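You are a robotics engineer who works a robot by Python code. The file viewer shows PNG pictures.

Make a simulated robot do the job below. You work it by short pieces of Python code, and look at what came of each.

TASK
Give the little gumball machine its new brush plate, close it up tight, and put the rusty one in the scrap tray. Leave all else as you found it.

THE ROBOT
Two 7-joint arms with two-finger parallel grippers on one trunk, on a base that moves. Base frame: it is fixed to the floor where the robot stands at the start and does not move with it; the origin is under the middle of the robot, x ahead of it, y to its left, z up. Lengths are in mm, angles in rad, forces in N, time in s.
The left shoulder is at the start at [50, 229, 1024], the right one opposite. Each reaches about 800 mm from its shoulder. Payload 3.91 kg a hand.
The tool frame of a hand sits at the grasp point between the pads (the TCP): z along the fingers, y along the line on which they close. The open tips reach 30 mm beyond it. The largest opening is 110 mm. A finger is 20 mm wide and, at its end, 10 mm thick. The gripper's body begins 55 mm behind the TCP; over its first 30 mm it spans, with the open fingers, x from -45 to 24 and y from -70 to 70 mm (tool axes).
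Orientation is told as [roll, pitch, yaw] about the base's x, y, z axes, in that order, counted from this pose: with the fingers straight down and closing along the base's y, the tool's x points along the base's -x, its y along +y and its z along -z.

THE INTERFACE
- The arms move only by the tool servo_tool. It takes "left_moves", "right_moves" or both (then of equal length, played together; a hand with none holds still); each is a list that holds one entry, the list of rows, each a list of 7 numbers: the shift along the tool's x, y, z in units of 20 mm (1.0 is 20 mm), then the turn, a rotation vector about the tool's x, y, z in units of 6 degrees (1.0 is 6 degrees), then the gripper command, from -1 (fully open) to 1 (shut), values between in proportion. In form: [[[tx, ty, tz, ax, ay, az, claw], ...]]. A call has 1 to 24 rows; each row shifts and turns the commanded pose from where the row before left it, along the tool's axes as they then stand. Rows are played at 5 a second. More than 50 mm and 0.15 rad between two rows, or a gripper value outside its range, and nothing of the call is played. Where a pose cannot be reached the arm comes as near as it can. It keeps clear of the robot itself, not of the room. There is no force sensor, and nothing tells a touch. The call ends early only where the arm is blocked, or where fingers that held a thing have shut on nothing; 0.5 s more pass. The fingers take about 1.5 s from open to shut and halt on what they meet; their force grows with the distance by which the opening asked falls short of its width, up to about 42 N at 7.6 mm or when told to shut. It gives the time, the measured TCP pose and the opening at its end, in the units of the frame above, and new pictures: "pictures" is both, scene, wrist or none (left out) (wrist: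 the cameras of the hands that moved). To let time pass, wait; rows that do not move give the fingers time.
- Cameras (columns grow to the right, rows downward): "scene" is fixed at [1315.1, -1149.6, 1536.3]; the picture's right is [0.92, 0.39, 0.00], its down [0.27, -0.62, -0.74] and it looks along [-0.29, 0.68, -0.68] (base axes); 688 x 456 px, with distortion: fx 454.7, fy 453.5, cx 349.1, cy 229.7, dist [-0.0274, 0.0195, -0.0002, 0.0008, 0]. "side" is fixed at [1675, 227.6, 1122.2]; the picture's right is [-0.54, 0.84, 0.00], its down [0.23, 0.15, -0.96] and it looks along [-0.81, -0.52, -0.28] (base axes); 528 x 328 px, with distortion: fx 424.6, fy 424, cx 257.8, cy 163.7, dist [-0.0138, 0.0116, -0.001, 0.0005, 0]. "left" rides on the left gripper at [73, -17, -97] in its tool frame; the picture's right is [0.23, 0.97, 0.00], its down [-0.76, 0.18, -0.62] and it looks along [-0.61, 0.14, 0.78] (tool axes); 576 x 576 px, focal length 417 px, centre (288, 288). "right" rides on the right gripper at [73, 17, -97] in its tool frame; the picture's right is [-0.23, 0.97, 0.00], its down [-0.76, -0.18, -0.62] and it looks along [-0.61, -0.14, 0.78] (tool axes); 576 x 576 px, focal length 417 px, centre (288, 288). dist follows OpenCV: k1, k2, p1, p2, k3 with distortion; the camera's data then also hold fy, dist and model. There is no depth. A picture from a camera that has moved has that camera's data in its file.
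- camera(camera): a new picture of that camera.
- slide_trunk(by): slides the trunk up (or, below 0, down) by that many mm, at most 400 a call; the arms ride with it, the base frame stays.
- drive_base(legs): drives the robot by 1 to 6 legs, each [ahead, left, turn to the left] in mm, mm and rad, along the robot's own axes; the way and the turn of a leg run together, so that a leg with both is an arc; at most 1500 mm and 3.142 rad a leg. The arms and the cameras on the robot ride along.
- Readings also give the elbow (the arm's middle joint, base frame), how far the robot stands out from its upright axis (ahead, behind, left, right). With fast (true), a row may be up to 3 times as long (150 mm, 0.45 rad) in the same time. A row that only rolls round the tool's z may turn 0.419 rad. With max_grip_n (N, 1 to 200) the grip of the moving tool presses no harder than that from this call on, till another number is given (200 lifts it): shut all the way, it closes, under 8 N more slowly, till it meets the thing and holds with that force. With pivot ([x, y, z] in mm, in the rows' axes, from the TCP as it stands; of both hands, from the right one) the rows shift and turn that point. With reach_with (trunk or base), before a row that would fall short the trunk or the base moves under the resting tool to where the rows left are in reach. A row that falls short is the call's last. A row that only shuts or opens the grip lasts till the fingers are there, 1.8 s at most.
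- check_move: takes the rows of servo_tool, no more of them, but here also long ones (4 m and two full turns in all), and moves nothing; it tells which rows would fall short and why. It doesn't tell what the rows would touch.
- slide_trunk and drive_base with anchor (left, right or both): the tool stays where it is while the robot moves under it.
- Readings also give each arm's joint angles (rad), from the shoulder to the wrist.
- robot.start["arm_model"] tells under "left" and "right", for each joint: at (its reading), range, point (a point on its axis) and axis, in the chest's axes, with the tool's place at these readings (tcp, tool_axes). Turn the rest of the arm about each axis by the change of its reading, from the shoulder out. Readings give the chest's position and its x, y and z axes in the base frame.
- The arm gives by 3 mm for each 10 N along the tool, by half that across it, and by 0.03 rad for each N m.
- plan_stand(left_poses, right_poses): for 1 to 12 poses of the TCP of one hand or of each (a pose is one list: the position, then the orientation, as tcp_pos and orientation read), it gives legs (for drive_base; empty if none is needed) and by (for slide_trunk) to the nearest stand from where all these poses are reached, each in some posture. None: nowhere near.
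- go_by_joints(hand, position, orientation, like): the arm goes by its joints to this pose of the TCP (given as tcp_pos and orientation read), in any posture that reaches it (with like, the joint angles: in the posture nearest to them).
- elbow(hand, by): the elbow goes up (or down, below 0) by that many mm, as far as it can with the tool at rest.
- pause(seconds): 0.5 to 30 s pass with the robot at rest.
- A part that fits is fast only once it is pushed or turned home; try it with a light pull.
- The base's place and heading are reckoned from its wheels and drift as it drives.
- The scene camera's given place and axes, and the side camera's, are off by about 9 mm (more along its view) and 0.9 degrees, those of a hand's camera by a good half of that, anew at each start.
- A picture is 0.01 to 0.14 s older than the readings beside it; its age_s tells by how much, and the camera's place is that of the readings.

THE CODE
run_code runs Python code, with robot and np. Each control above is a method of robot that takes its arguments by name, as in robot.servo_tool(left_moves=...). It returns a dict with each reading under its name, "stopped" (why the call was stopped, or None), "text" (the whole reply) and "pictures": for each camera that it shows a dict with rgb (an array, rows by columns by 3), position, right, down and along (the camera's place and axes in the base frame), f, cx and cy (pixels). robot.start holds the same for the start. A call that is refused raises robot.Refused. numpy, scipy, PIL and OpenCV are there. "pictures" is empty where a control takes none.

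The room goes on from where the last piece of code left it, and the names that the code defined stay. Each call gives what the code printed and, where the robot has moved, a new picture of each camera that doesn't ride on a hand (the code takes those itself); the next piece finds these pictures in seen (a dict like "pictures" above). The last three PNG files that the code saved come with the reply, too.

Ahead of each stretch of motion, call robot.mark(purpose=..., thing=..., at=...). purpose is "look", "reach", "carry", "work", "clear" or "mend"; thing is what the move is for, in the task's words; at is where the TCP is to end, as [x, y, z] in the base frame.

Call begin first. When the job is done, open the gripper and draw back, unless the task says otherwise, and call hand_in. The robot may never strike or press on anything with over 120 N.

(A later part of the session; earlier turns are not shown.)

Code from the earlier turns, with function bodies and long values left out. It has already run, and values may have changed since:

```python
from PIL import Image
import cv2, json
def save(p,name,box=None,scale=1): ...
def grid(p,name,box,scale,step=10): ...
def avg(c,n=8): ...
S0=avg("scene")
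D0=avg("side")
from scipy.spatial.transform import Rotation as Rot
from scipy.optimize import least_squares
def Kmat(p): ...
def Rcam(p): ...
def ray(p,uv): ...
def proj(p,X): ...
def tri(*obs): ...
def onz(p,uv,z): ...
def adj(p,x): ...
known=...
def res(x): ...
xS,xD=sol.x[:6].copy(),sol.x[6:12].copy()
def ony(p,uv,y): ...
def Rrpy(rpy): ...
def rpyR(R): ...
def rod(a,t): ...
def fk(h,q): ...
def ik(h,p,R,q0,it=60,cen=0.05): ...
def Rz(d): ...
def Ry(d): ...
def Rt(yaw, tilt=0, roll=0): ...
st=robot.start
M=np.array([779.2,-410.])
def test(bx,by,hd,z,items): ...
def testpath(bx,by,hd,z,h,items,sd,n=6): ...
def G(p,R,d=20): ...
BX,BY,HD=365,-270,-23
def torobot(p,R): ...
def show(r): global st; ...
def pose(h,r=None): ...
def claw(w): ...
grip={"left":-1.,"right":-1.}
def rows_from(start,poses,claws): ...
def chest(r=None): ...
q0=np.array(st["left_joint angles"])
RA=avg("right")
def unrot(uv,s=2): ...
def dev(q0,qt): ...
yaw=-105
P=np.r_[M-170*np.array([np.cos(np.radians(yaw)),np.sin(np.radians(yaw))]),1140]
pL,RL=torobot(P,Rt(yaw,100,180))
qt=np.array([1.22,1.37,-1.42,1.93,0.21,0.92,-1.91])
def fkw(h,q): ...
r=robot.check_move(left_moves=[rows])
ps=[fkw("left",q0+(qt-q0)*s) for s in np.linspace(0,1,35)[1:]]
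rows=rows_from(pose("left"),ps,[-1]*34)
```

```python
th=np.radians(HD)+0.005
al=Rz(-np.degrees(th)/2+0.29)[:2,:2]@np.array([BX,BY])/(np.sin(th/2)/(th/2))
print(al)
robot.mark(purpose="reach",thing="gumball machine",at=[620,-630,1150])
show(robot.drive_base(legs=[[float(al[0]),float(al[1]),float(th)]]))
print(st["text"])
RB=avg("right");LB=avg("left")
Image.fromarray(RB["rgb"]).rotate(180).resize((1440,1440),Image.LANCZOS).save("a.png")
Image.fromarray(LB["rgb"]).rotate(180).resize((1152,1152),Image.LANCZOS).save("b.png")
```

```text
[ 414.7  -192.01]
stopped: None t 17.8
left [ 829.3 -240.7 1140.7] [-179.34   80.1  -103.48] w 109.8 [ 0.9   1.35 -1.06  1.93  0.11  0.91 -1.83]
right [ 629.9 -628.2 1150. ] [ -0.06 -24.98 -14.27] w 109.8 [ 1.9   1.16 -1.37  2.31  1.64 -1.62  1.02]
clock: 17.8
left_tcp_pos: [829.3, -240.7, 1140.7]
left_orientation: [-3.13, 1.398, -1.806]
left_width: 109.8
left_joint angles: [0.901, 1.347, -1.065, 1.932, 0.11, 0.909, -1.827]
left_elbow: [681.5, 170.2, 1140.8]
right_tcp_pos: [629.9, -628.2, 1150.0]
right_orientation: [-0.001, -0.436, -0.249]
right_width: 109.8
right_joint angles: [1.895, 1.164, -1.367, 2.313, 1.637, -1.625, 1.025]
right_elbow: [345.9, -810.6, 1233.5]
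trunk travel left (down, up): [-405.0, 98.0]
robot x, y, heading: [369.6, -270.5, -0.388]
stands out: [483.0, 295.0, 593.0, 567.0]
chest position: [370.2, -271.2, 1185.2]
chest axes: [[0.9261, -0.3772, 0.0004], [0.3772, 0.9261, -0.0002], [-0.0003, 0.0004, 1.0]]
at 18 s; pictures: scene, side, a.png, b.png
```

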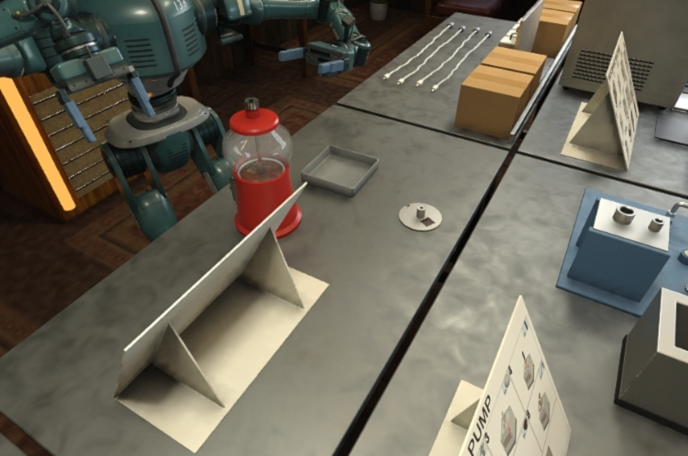

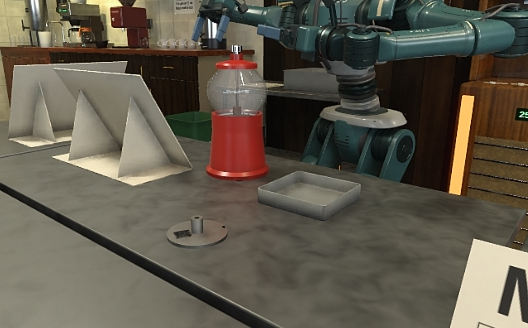

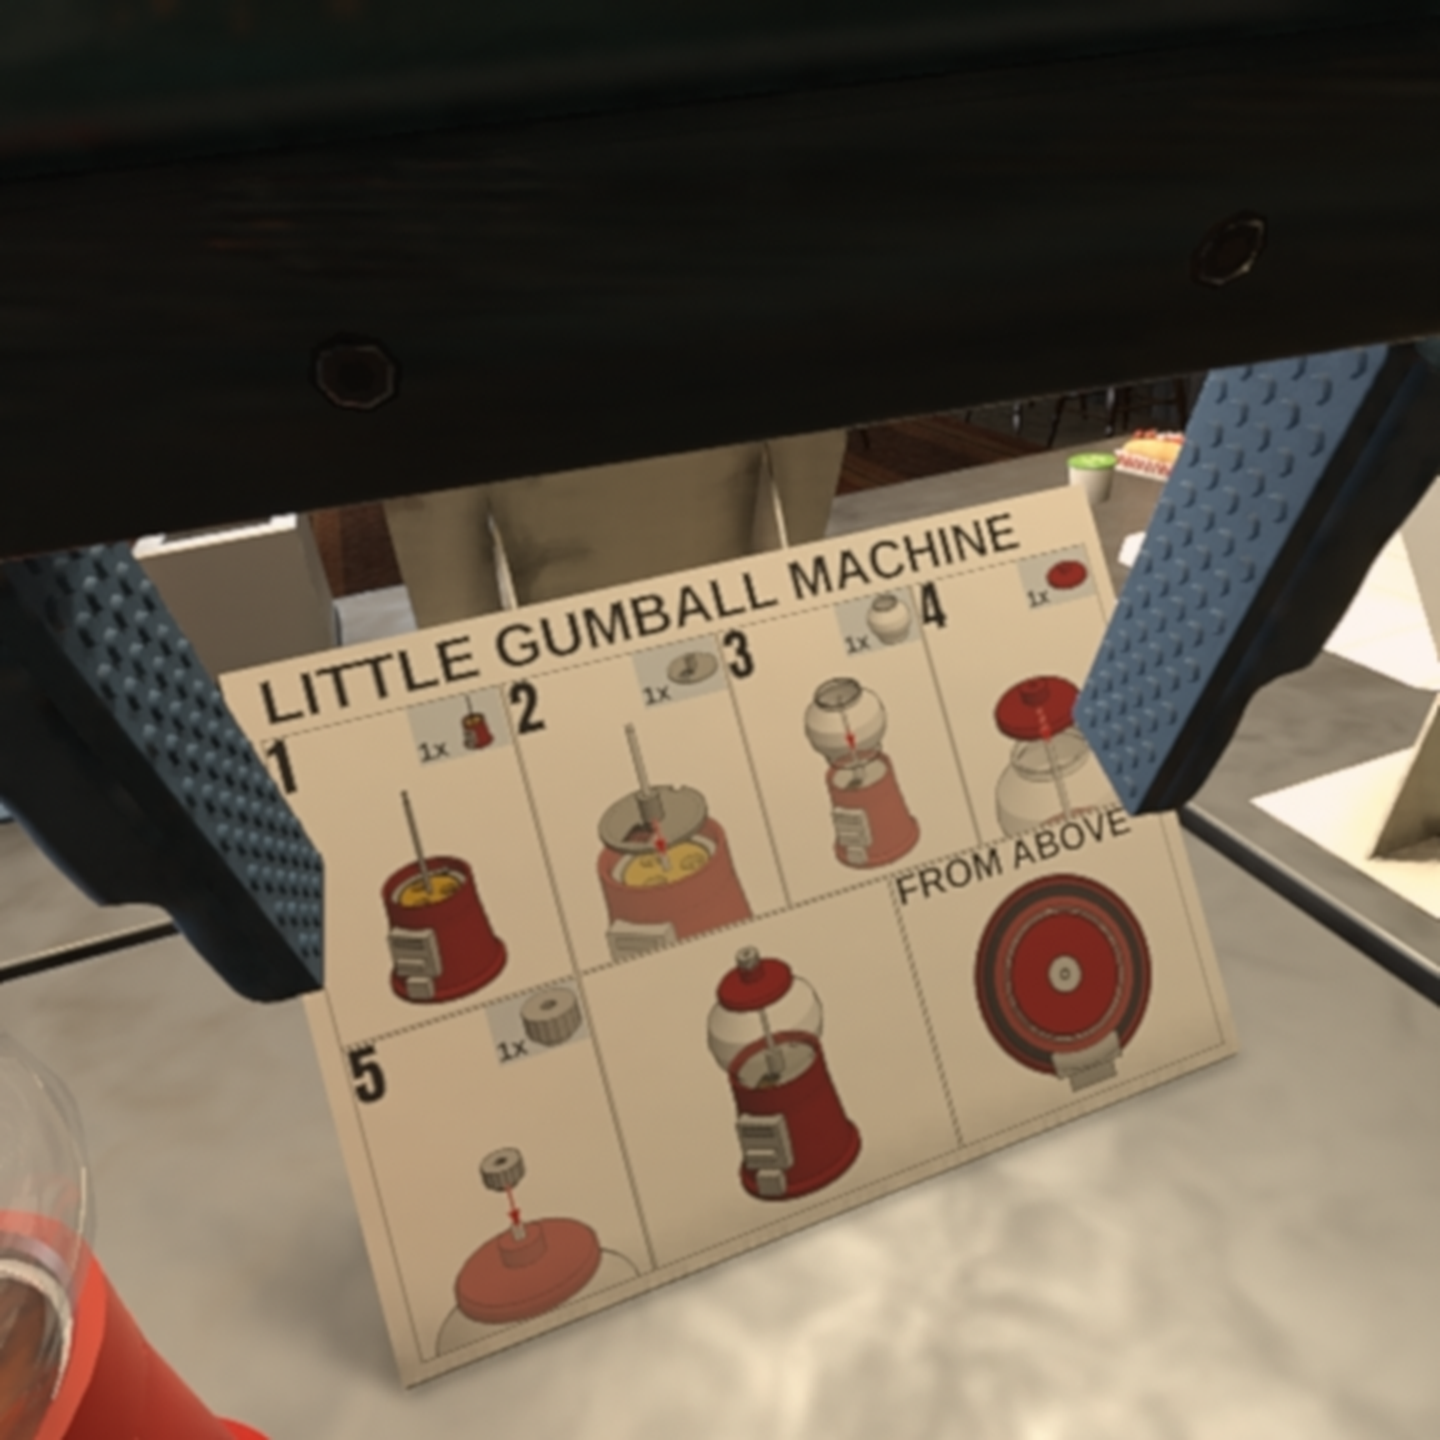

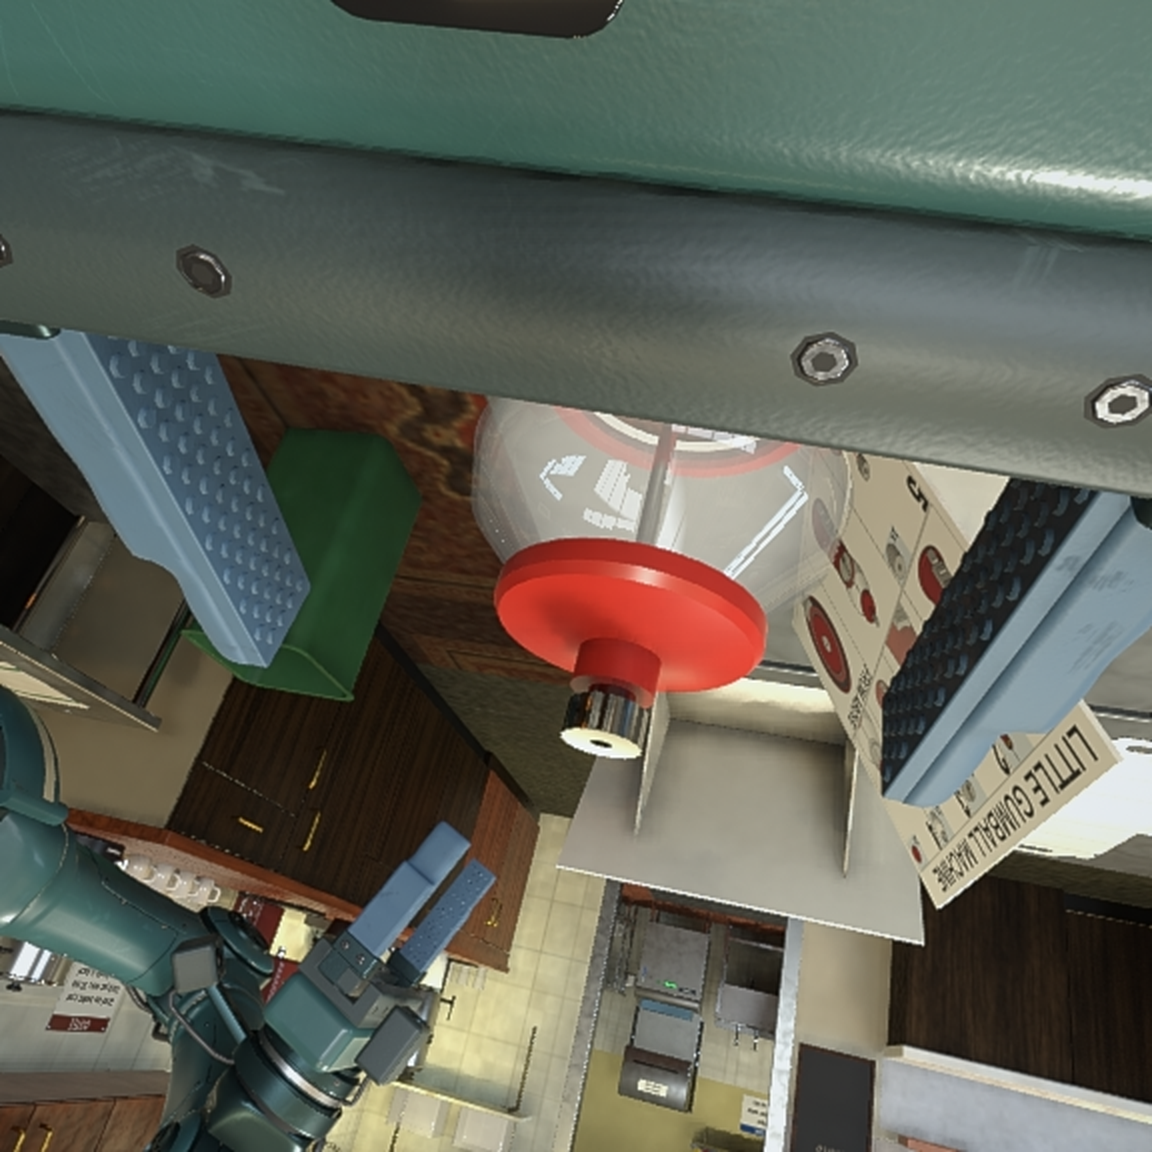

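```python
src=np.array([(221,674),(1080,485),(1238,1053),(407,1387)],np.float32)
big=np.asarray(Image.fromarray(RB["rgb"]).rotate(180).resize((1440,1440),Image.LANCZOS))
H=cv2.getPerspectiveTransform(src,np.array([(0,0),(1500,0),(1500,1060),(0,1060)],np.float32))
w=cv2.warpPerspective(big,H,(1500,1060),flags=cv2.INTER_CUBIC).astype(np.float32)
w=np.clip(w+1.2*(w-cv2.GaussianBlur(w,(0,0),5)),0,255).astype(np.uint8)
Image.fromarray(w).save("a.png")
grid(LB,"b.png",(140,180,350,390),6,step=20)
grid(LB,"c.png",(300,20,520,190),6,step=20)
```

```text
at 18 s; pictures: a.png, b.png, c.png
```

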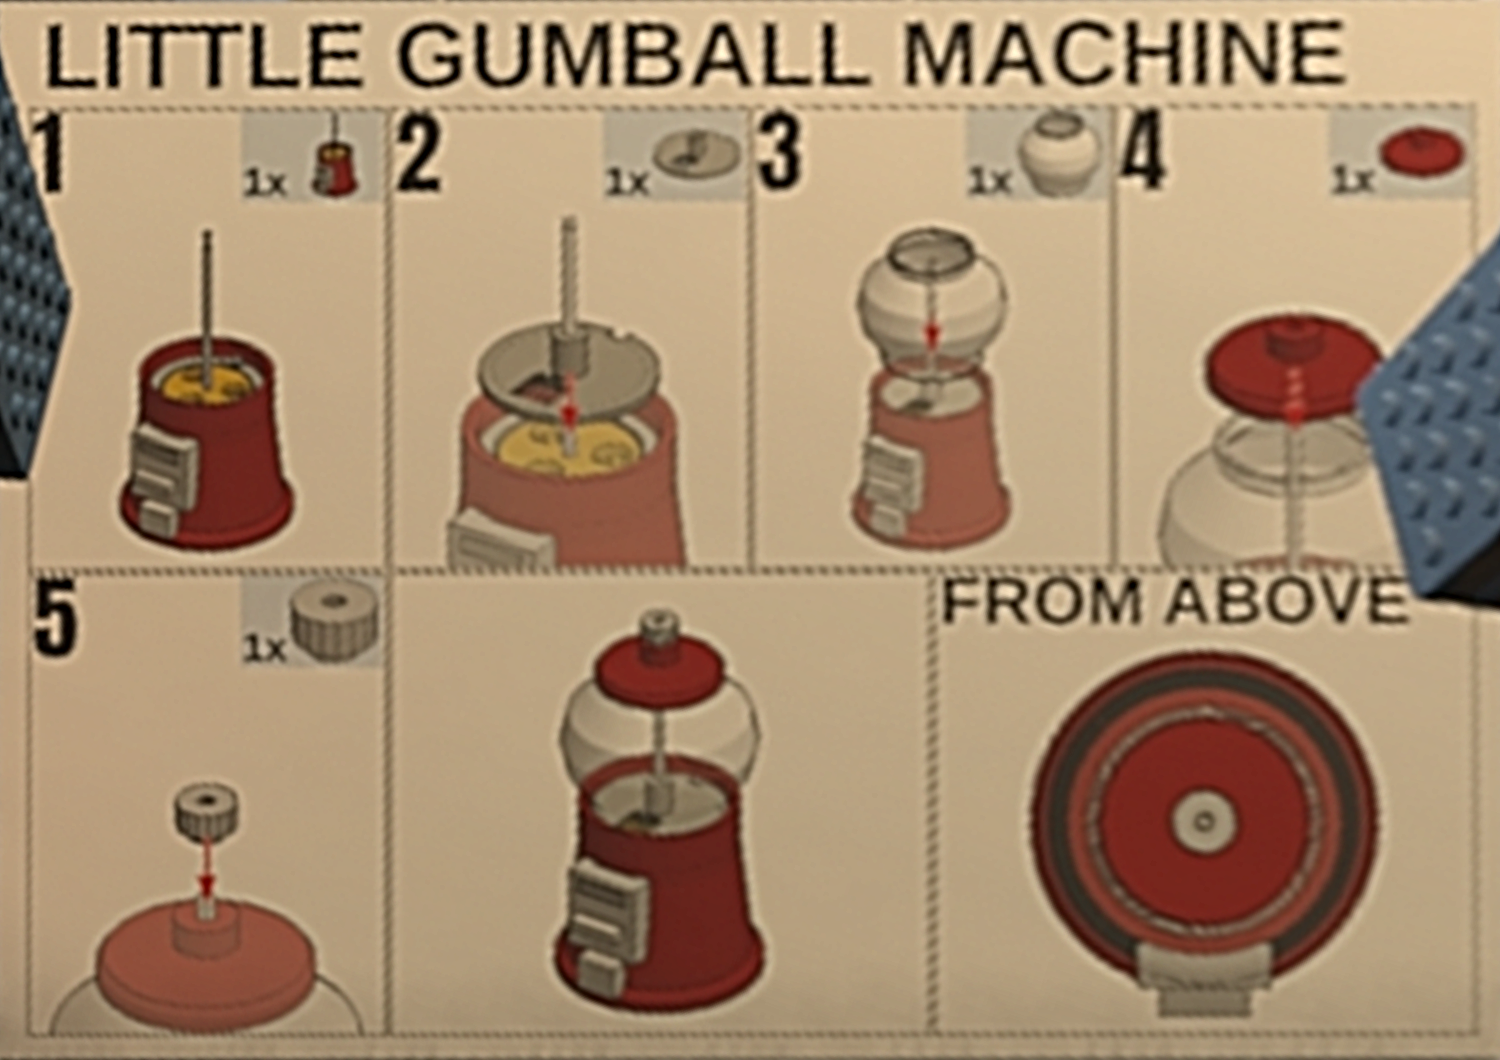

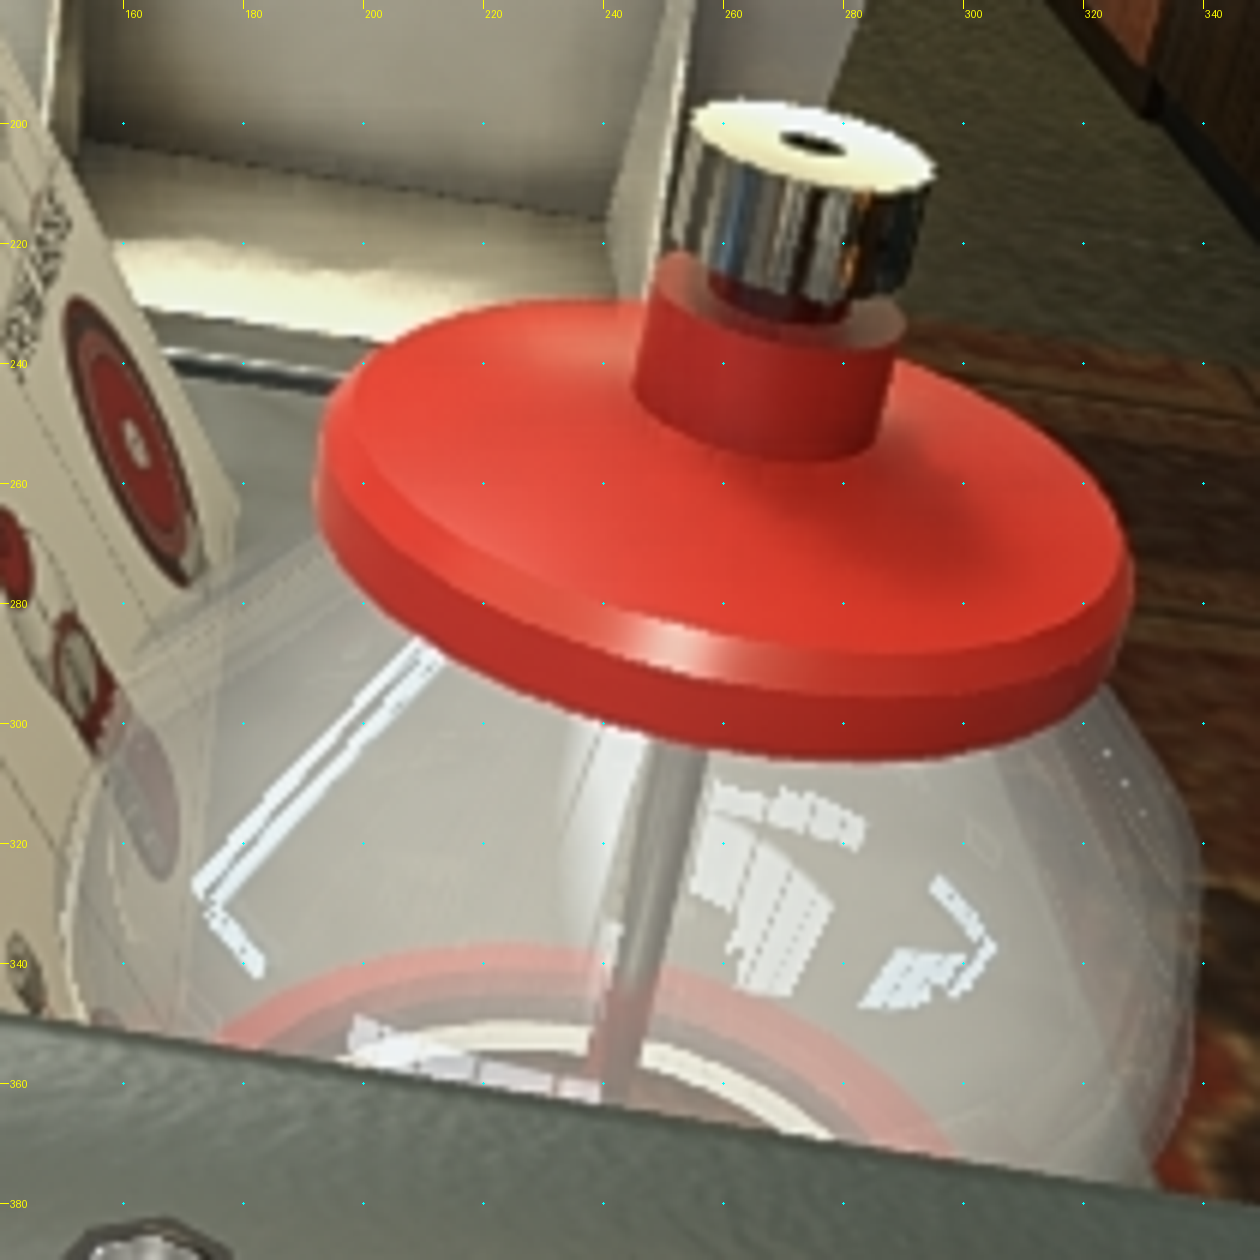

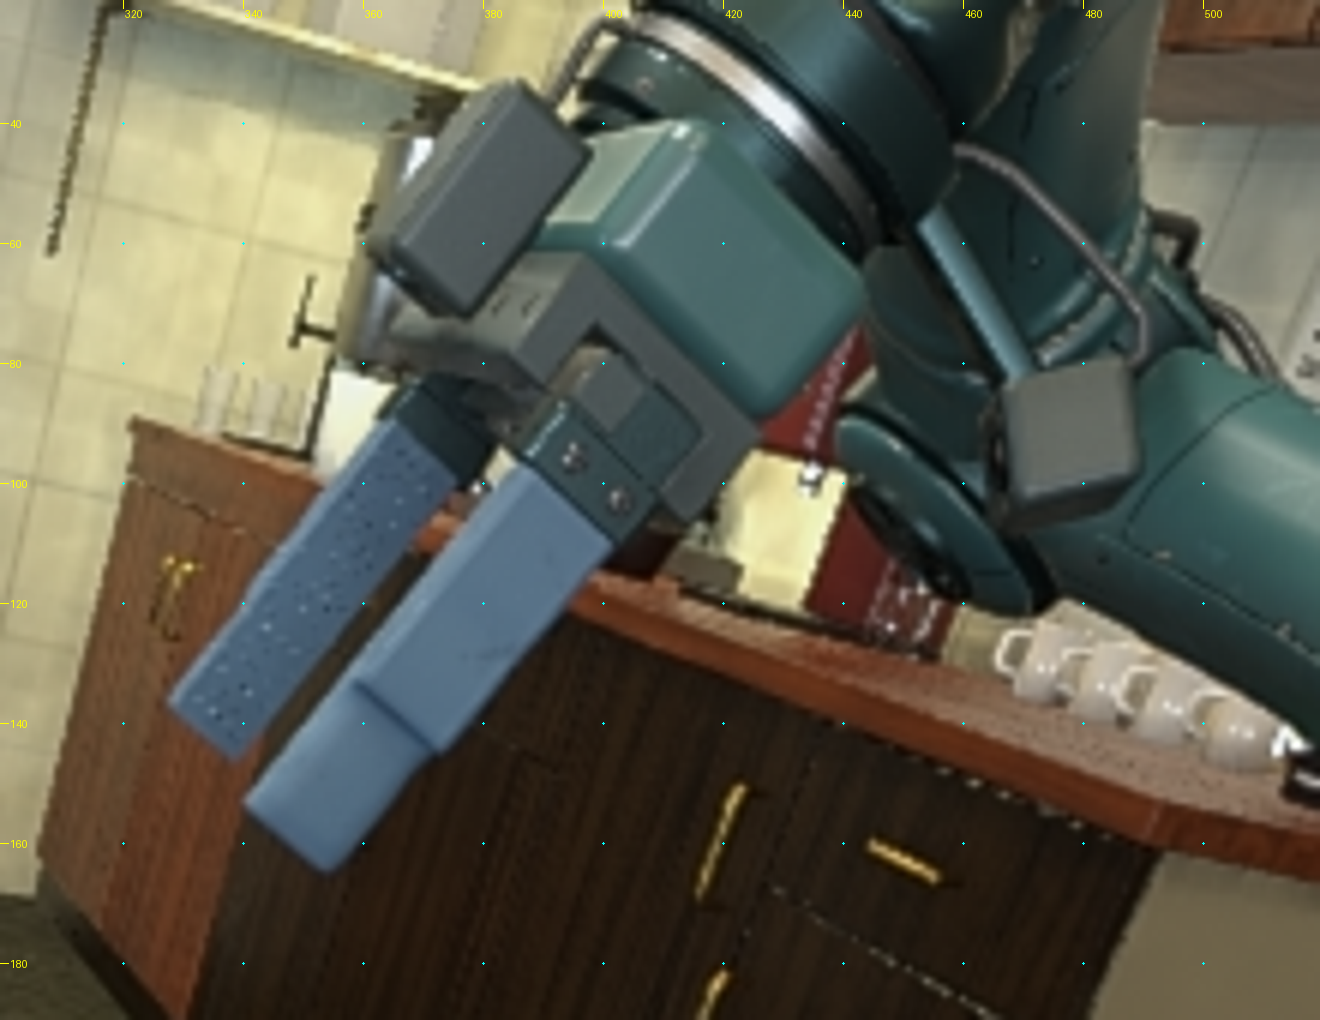

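```python
from PIL import ImageDraw
stB=st
SB=avg("scene");DB=avg("side")
def tips(h,r=None):
    r=r or st;p,R=pose(h,r);w=r[h+"_width"]/2
    return np.array([p+R@np.array([sx*10,sy*(w+t),30]) for sy in(-1,1) for t in (0,10) for sx in(-1,1)])
def crop(p,c,hw,scale,pts=None,lines=None,step=10):
    hw=(hw,hw) if np.isscalar(hw) else hw
    box=(int(c[0]-hw[0]),int(c[1]-hw[1]),int(c[0]+hw[0]),int(c[1]+hw[1]))
    grid(p,"/tmp/_t.bmp",box,scale,step);im=Image.open("/tmp/_t.bmp").convert("RGB");d=ImageDraw.Draw(im)
    f=lambda uv:((uv[0]+0.5-box[0])*scale,(uv[1]+0.5-box[1])*scale)
    if pts is not None:
        for uv in proj(p,pts):
            X,Y=f(uv);d.ellipse([X-2,Y-2,X+2,Y+2],outline=(0,255,0))
    for L in lines or []:
        d.line([f(uv) for uv in proj(p,L)],fill=(0,255,0))
    return im
def mont(ims,name,cols=2):
    W=max(i.width for i in ims);Hh=max(i.height for i in ims);rws=(len(ims)+cols-1)//cols
    o=Image.new("RGB",(W*cols,Hh*rws))
    for k,i in enumerate(ims):o.paste(i,((k%cols)*W,(k//cols)*Hh))
    o.save(name)
tl,tr=tips("left"),tips("right")
print(proj(LB,tl),proj(RB,tr),proj(LB,tr))
mont([crop(LB,(130,200),40,7,tl),crop(LB,(440,265),40,7,tl),crop(RB,(130,270),40,7,tr),crop(RB,(455,200),40,7,tr)],"a.png")
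S=adj(SB,xS);D=adj(DB,xD)
mont([crop(S,(300,62),35,9,tl),crop(S,(120,120),(45,35),8,tr),crop(D,(210,32),(35,28),9,tr),crop(D,(290,32),(45,28),8,tl)],"b.png")
```

```text
[[129.75 220.31]
 [129.5  166.61]
 [100.04 214.47]
 [ 97.05 159.67]
 [421.89 277.73]
 [445.61 234.29]
 [445.74 282.41]
 [471.18 239.77]] [[156.02 278.9 ]
 [132.48 235.44]
 [132.19 283.55]
 [106.95 240.88]
 [448.61 221.83]
 [448.92 168.05]
 [478.43 216.01]
 [481.5  161.11]] [[329.04 131.68]
 [340.2  141.16]
 [328.16 130.53]
 [339.16 139.88]
 [340.84 147.25]
 [354.11 158.46]
 [342.16 149.  ]
 [355.66 160.39]]
at 18 s; pictures: a.png, b.png
```

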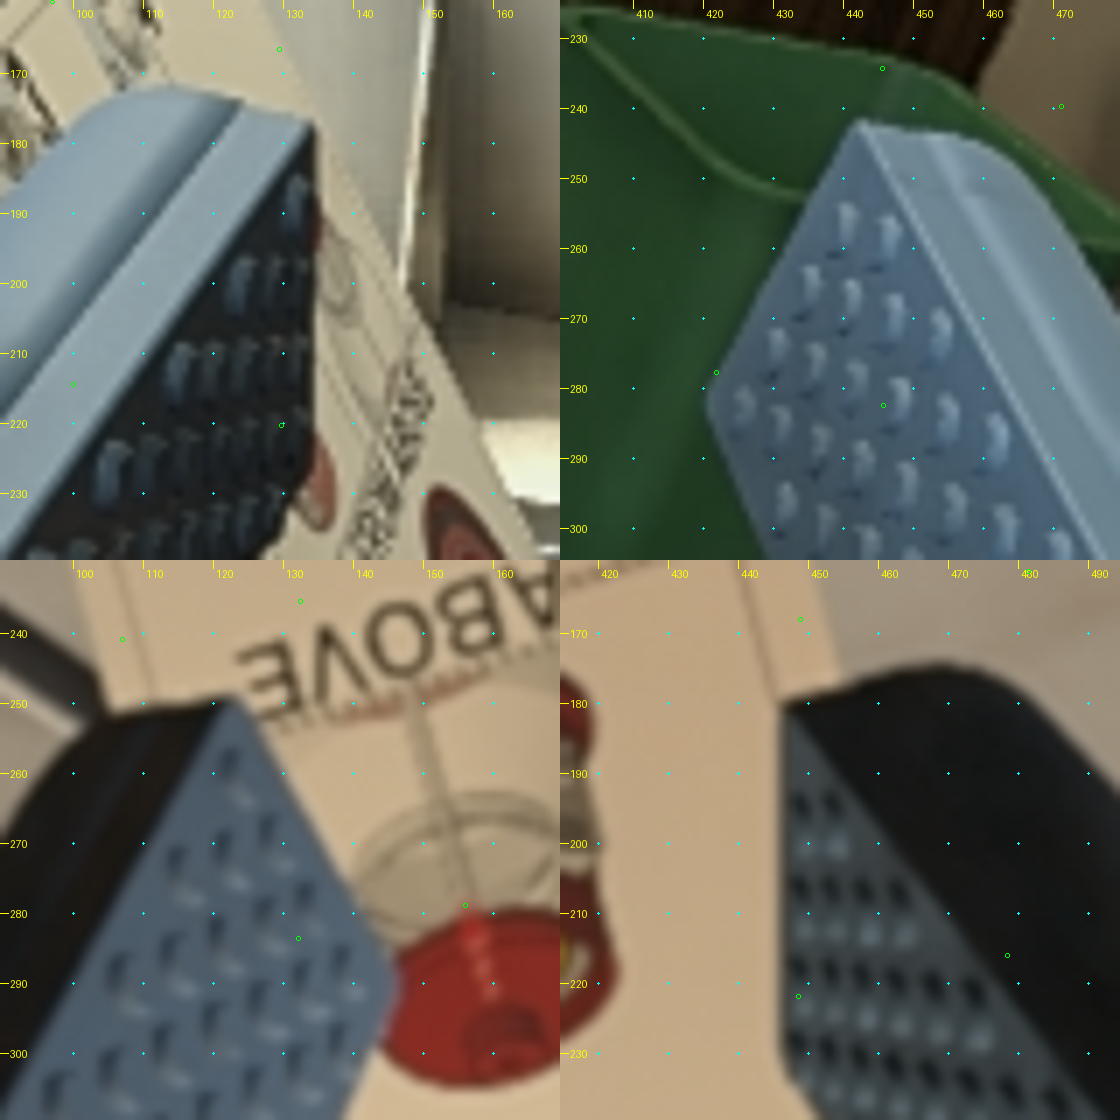

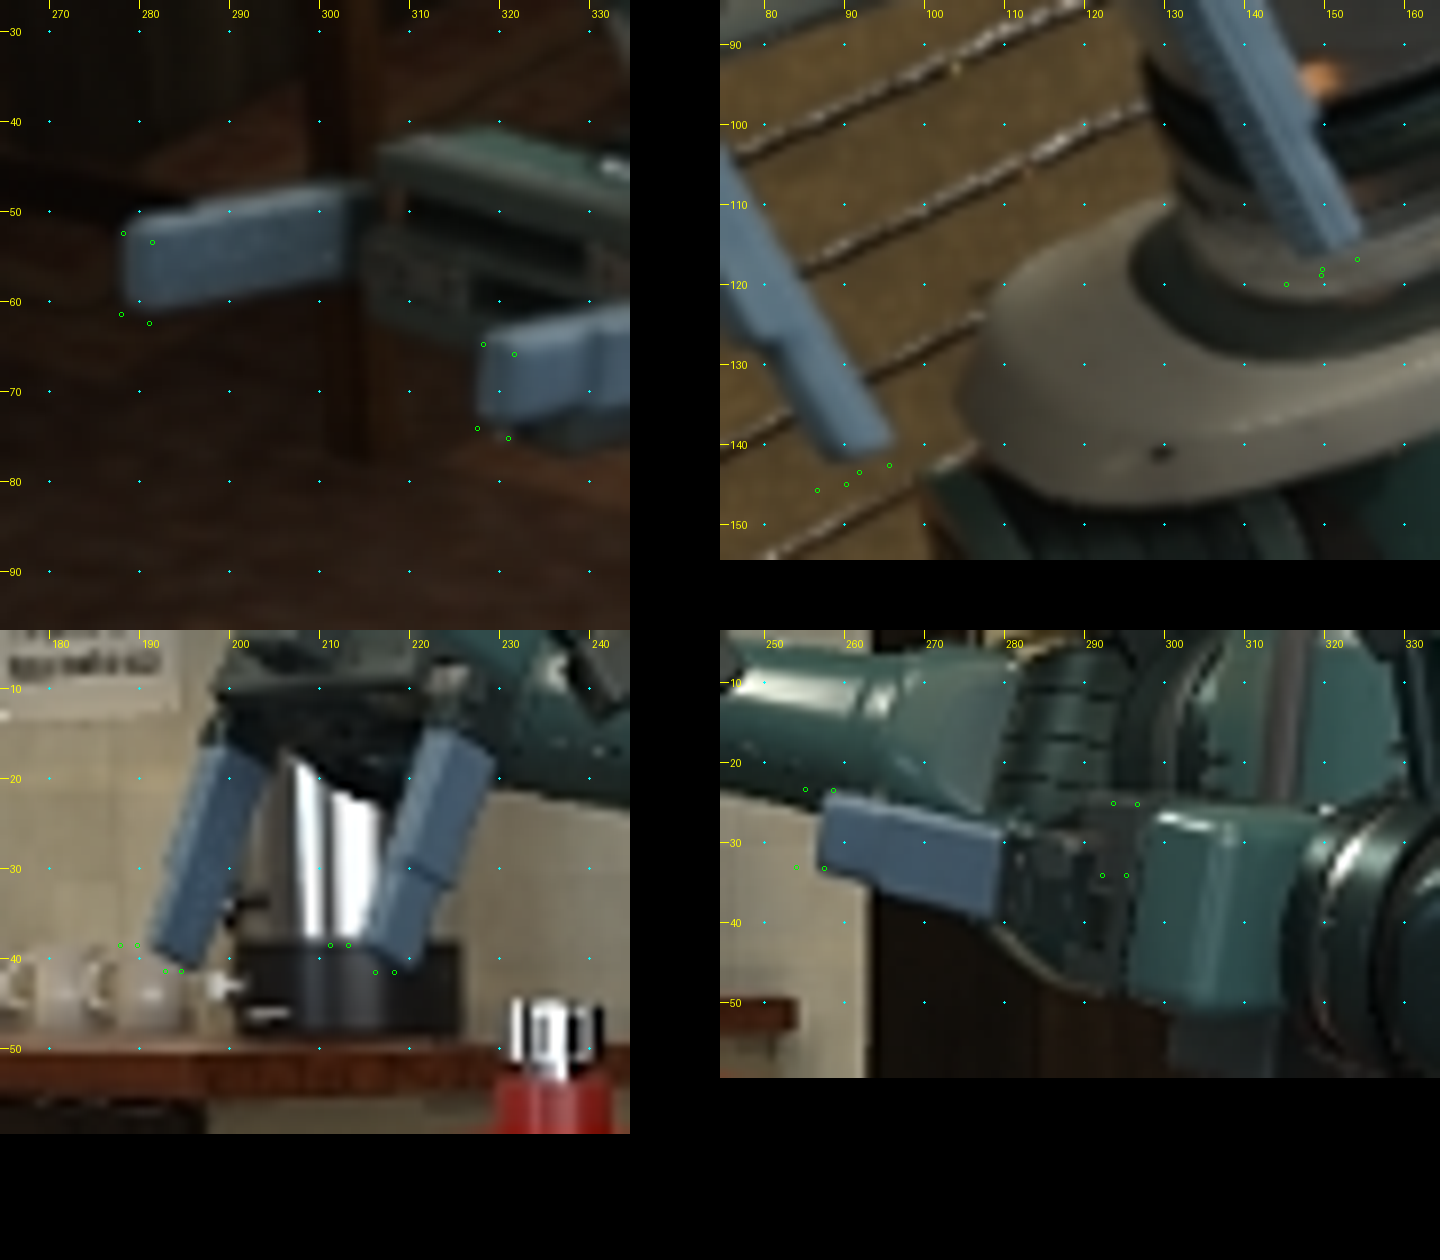

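```python
CAMT={"left":(np.array([73.,-17,-97]),None),"right":(np.array([73.,17,-97]),None)}
for h,pp in(("left",LB),("right",RB)):
    p,R=pose(h,stB); CAMT[h]=(R.T@(pp["position"]-p),R.T@Rcam(pp)); print(h,CAMT[h])
def hcam(h,p,r,x):
    P,R=pose(h,r);t,Rc=CAMT[h];q=dict(p)
    Rw=R@Rot.from_rotvec(x[3:6]).as_matrix()@Rc
    q["position"]=P+R@(t+x[:3]);q["right"],q["down"],q["along"]=Rw.T;q["cx"]=q["cy"]=287.5
    return q
def mv(p,d):
    # camera given in the start frame -> present odometry frame
    q=dict(p);R=Rot.from_euler("z",d[2]).as_matrix();c=np.array([780,-410,0.])
    q["position"]=R@(np.asarray(p["position"])-c)+c+[d[0],d[1],0];q["right"],q["down"],q["along"]=(R@Rcam(p)).T
    return q
stA={"right_tcp_pos":[374.6,-232.2,1149.6],"right_orientation":[-0.003,-0.435,0.136]}
own={"left":[(134.2,228.5),(134.2,176.7),(420.3,282.8),(442.4,241.3)],"right":[(146.7,290),(122.7,248.5),(445.8,231.5),(445.8,179.8)]}
def tw(h,r,v): p,R=pose(h,r);return p+R@np.array(v,float)
kn=[("LB",tw("right",stB,v),uv,0.8) for v,uv in [((-10,-55,30),(327.3,137)),((10,-55,30),(338.8,146.2)),((-10,59,30),(340.3,153.2)),((10,61,30),(353.8,165))]]
for cam,cp_,h,ys,off in (("S",S,"left",(-60,60),(0,-1.3)),("S",S,"right",(-60,60),(0.8,-3.2)),("D",D,"right",(-60,60),(2.5,0)),("D",D,"left",(-60,),(2.7,0.4))):
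    for y in ys:
        X=tw(h,stB,(0,y,30));kn.append((cam,X,proj(cp_,X)[0]+off,0.7))
sh={"nut":{"S":(250.8,100.3),"D":(236.3,44.6),"LB":(275,203.3)},
 "rim":{"S":(260.5,167.5),"D":(236.6,112)},
 "hub":{"S":(420.8,207.2),"D":(196.3,217.2),"RA":unrot((578.5,525))},
 "t1":{"S":(301,171.5),"D":(298,170.5),"RA":unrot((587,720))},"t2":{"S":(329.5,145),"D":(360,183.5),"RA":unrot((375,731))},
 "t3":{"S":(378,159),"D":(323.5,205),"RA":unrot((414,623))},"t4":{"S":(352,188),"D":(258,187.5),"RA":unrot((587,610))},
 "cTL":{"S":(306.3,181.7),"D":(140,75),"RB":unrot((221,674),2.5),"LB":unrot((1121,755)),"RA":unrot((913,310))},
 "cTR":{"S":(123.5,349.5),"RB":unrot((1080,485),2.5),"LB":unrot((938,908))},
 "cBR":{"S":(114,397),"RB":unrot((1238,1053),2.5),"LB":(179,264)}}
HP={"LB":("left",LB,stB),"RB":("right",RB,stB)}
def cams(x):
    d=x[24:27];xm={"left":x[12:18],"right":x[18:24]}
    C={"S0":adj(S0,x[:6]),"D0":adj(D0,x[6:12])}
    C["S"]=mv(C["S0"],d);C["D"]=mv(C["D0"],d);C["RA"]=mv(hcam("right",RA,stA,xm["right"]),d)
    for k,(h,p,r) in HP.items():C[k]=hcam(h,p,r,xm[h])
    return C
def res(x):
    C=cams(x);X=dict(zip(sh,x[30:].reshape(-1,3)));r=[];g=x[27:30]
    for P,a,b in known: r+=list((proj(C["S0"],P)[0]-a)/0.8)+list((proj(C["D0"],P)[0]-b)/0.8)
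    for c,P,uv,s in kn: r+=list((proj(C[c],P)[0]-uv)/s)
    for h,c in(("left","LB"),("right","RB")):
        Ps=[tw(h,stB,(sx*(10+g[0]),sy*(54.9+g[1]),30+g[2])) for sy in(-1,1) for sx in(-1,1)]
        r+=list(((proj(C[c],Ps)-own[h])/0.7).ravel())
    for k,o in sh.items():
        for c,uv in o.items(): r+=list((proj(C[c],X[k])[0]-uv)/0.7)
    r+=list(x[0:3]/7)+list(x[6:9]/7)+list(x[3:6]/0.011)+list(x[9:12]/0.011)
    r+=list(x[12:15]/3.5)+list(x[18:21]/3.5)+list(x[15:18]/0.007)+list(x[21:24]/0.007)+list(x[24:26]/15)+[x[26]/0.02]+list(g/0.4)
    r+=list((X["nut"][:2]-X["rim"][:2])/1.0)
    z=np.array([X[k][2] for k in("t1","t2","t3","t4")]);r+=list((z-z.mean())/0.7)
    return np.array(r)
def solve():
    global xx,XM,S,D,PTS
    x0=np.r_[xS,xD,np.zeros(18)];C=cams(x0)
    X0=np.array([tri(*[(C[c],uv) for c,uv in o.items()])[0] for o in sh.values()])
    sol=least_squares(res,np.r_[x0,X0.ravel()],x_scale=np.r_[[1,1,1,.001,.001,.001]*4,1,1,.001,np.ones(3+X0.size)],loss="soft_l1")
    xx=sol.x;XM={"left":xx[12:18],"right":xx[18:24]};C=cams(xx);S=C["S"];D=C["D"]
    for i,n in enumerate(("scene","side","left","right")):print(n,xx[6*i:6*i+3],np.degrees(xx[6*i+3:6*i+6]))
    print("drift",xx[24:26],np.degrees(xx[26]),"g",xx[27:30]);PTS=dict(zip(sh,xx[30:].reshape(-1,3)))
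    for k,v in PTS.items():print(k,v)
    print("rms",np.sqrt(np.mean(sol.fun**2)),"max",np.abs(sol.fun).max())
solve()
```

```text
left (array([ 73.23, -17.25, -98.16]), array([[ 0.23, -0.76, -0.61],
       [ 0.97,  0.18,  0.14],
       [ 0.  , -0.63,  0.78]]))
right (array([ 73.09,  17.1 , -98.06]), array([[-0.23, -0.76, -0.61],
       [ 0.97, -0.18, -0.14],
       [ 0.  , -0.62,  0.78]]))
scene [ 3.78 -2.85  0.78] [ 1.1   0.21 -0.  ]
side [-1.13  1.75 -1.64] [ 0.26  0.02 -0.09]
left [ 3.48 -1.26 -3.15] [-0.03  0.51  0.24]
right [ 0.91 -0.4   3.07] [-1.06  0.5  -0.29]
drift [ 1.98 -5.12] 0.21815633233661608 g [-0.17  0.56  0.03]
nut [ 781.54 -416.07 1110.76]
rim [ 781.63 -416.23  941.93]
hub [1136.88 -251.47  813.76]
t1 [ 778.07 -234.3   814.05]
t2 [794.36 -70.17 814.5 ]
t3 [956.78 -83.22 814.3 ]
t4 [ 942.11 -246.18  814.29]
cTL [ 978.54 -551.29 1043.65]
cTR [ 933.8  -967.18 1043.78]
cBR [ 785.26 -950.92  783.86]
rms 0.5889796116393667 max 2.6310910940074126
at 18 s; pictures: none, as the robot has not moved
```

```python
M=PTS["nut"][:2].copy()
def circ(c,r,z,n=72):
    a=np.linspace(0,2*np.pi,n+1);return np.c_[c[0]+r*np.cos(a),c[1]+r*np.sin(a),np.full(n+1,z)]
def shot(c,n=6):
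    p=avg(c,n)
    if c in("left","right"):
        q=hcam(c,p,st,XM[c]);q["st"]=st;q["raw"]=p;return q
    q=dict(S if c=="scene" else D);q["rgb"]=p["rgb"];return q
Lc=hcam("left",LB,stB,XM["left"])
def fitrz(p,uvs,c,r0,z0):
    f=lambda x:[np.linalg.norm(onz(p,uv,x[1])[:2]-c)-x[0] for uv in uvs]
    s=least_squares(f,[r0,z0]);return s.x,np.abs(s.fun).max()
cv=lambda L,o=(140,180),s=6:[(x/s+o[0]-0.5,y/s+o[1]-0.5) for x,y in L]
print("nut top",fitrz(Lc,cv([(690,117),(750,100),(850,112),(936,170),(870,193),(760,170)]),M,14,1111))
print("nut bot",fitrz(Lc,cv([(690,262),(740,288),(820,305),(880,297)]),M,14,1095))
print("knob top",fitrz(Lc,cv([(655,272),(700,318),(780,343),(860,349),(906,325)]),M,15,1092))
print("knob bot",fitrz(Lc,cv([(633,385),(680,435),(770,460),(840,457),(877,435)]),M,15,1076))
print("lid bot",fitrz(Lc,cv([(320,525),(420,648),(600,727),(850,761),(1040,735),(1118,650)]),M,52,1055))
im=crop(Lc,(245,285),105,6,lines=[circ(M,14,1110.8),circ(M,14,1095),circ(M,15,1093),circ(M,15,1077),circ(M,51,1054),circ(M,77,997),circ(M,66,942)],step=20);im.save("a.png")
print(robot.check_move(right_moves=[rows_from(pose("right"),[(np.r_[M,1170],Rt(-100))],[0])])["text"])
for y in (-150,-120,-90,-45,0,45,90,120):
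    cp,cR=chest();q,e,m,pts=ik("right",cR.T@(np.r_[M,1126]-cp),cR.T@Rt(y),np.r_[1.9,0.2,-1.6,1.5,1.9,-1.6,0.9+np.radians(y)],cen=0);print(y,q,e)
```

```text
nut top (array([  15.78, 1110.75]), np.float64(1.4387740086116434))
nut bot (array([  13.12, 1095.15]), np.float64(0.39563260405442513))
knob top (array([  15.96, 1090.78]), np.float64(0.2545690806054761))
knob bot (array([  15.75, 1075.53]), np.float64(0.561541600493852))
lid bot (array([  52.95, 1055.47]), np.float64(1.0135556508684829))
every row is in reach
-150 [ 1.85  0.17 -1.52  1.48  1.84 -1.7  -2.72] 4.349314142024237e-13
-120 [ 1.62  0.12 -1.21  1.48  1.58 -1.94 -3.  ] 62.294540403189366
-90 [ 1.61  0.12 -1.2   1.48  1.57 -1.95 -3.  ] 219.31491548197843
-45 [ 2.04  0.16 -1.76  1.48  2.04 -1.52  1.66] 3.437455877755787e-13
0 [ 1.92  0.17 -1.6   1.48  1.91 -1.63  0.92] 2.4489334534414106e-13
45 [ 1.82  0.17 -1.48  1.48  1.81 -1.73  0.17] 2.7610591872312757e-13
90 [ 1.75  0.16 -1.39  1.48  1.74 -1.8  -0.61] 2.3825612271682684e-13
120 [ 2.61 -0.4  -2.57  1.24  2.86 -1.36  3.  ] 515.0643287622252
at 18 s; pictures: scene, side, a.png
```

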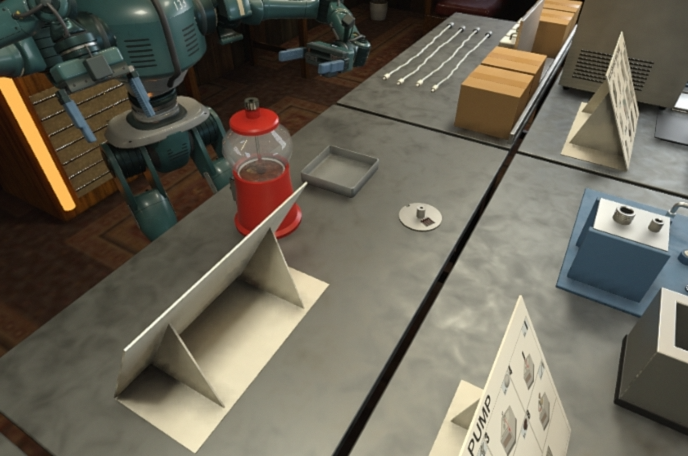

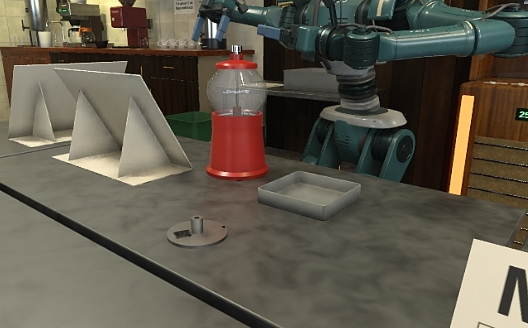

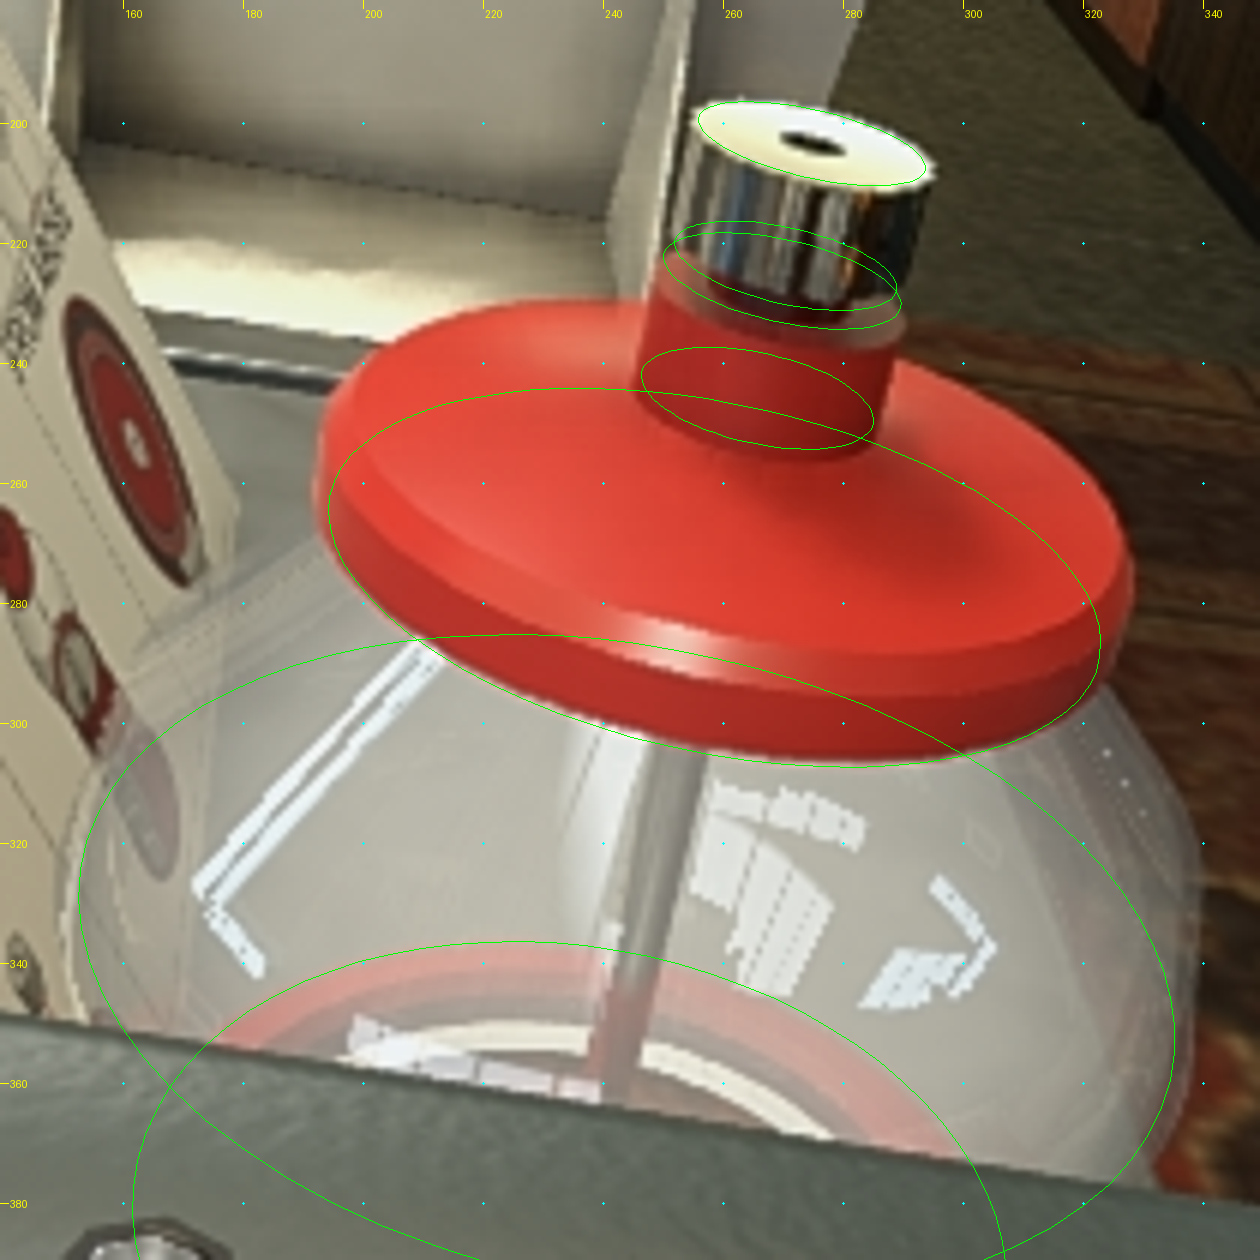

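```python
from scipy.interpolate import PchipInterpolator
def path(start,wps,step=35,ang=0.13,n=None,ease=True):
    P=[np.array(start[0],float)]+[np.array(w[0],float) for w in wps];Rs=[start[1]]+[w[1] for w in wps]
    rv=[Rot.from_matrix(Rs[i+1]@Rs[i].T).as_rotvec() for i in range(len(wps))]
    L=np.array([max(np.linalg.norm(P[i+1]-P[i])/step,np.linalg.norm(rv[i])/ang,1e-3) for i in range(len(wps))])
    T=np.r_[0,np.cumsum(L)];n=n or int(np.ceil(T[-1]))+(1 if ease and T[-1]>2 else 0)
    w=np.ones(n)
    if ease and n>3: w[0]=w[-1]=0.5
    ts=np.cumsum(w)/w.sum()*T[-1];f=PchipInterpolator(T,np.array(P));out=[]
    for t in ts:
        i=min(np.searchsorted(T,t-1e-9)-1,len(L)-1);s=(t-T[i])/L[i]
        out.append((f(min(t,T[-1])),Rot.from_rotvec(rv[i]*s).as_matrix()@Rs[i]))
    return out
cmd={}
def play(h,poses,claws=None,start=None,**kw):
    start=start or pose(h)
    if claws is None: claws=grip[h]
    if np.isscalar(claws): claws=[claws]*len(poses)
    rows=rows_from(start,poses,claws)
    k=int(np.ceil(len(rows)/24));m=int(np.ceil(len(rows)/k))
    for i in range(0,len(rows),m):
        r=robot.servo_tool(**{h+"_moves":[rows[i:i+m]]},**kw)
        if r["stopped"]: print(r["text"]);break
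    grip[h]=claws[-1];cmd[h]=poses[-1];show(r)
    p,R=pose(h);print("err",p-poses[-1][0],np.degrees(Rot.from_matrix(R@poses[-1][1].T).as_rotvec()))
    for k in r:
        if "allow" in k: print(k,r[k])
    return r
robot.mark(purpose="reach",thing="gumball machine's top nut",at=[*M,1124])
ps=path(pose("right"),[([720,-500,1168],Rt(-75,8)),([*M,1156],Rt(-110))])
print(len(ps))
play("right",ps,claw(52))
R1=shot("right");L1=shot("left")
tr=tips("right")
mont([crop(R1,(288,230),110,3.5,tr,[circ(M,15,1110.8),circ(M,4,1110.8),circ(M,53,1064)],step=20),crop(L1,(275,170),90,4.2,tr,[circ(M,15,1110.8)],step=20)],"a.png")
```

```text
15
stopped: None t 21.1
left [ 830.2 -241.6 1140.1] [-179.51   80.21 -103.48] w 109.8 [ 0.9   1.35 -1.06  1.93  0.11  0.91 -1.83]
right [ 784.3 -415.8 1155.9] [  -0.29    0.   -110.18] w 52.6 [ 1.99  0.15 -1.6   1.42  1.98 -1.67  2.81]
err [ 2.76  0.27 -0.1 ] [ 0.1   0.27 -0.18]
right joints allow a turn about the tool's z of [0.175, -5.76]
at 21 s; pictures: scene, side, a.png
```

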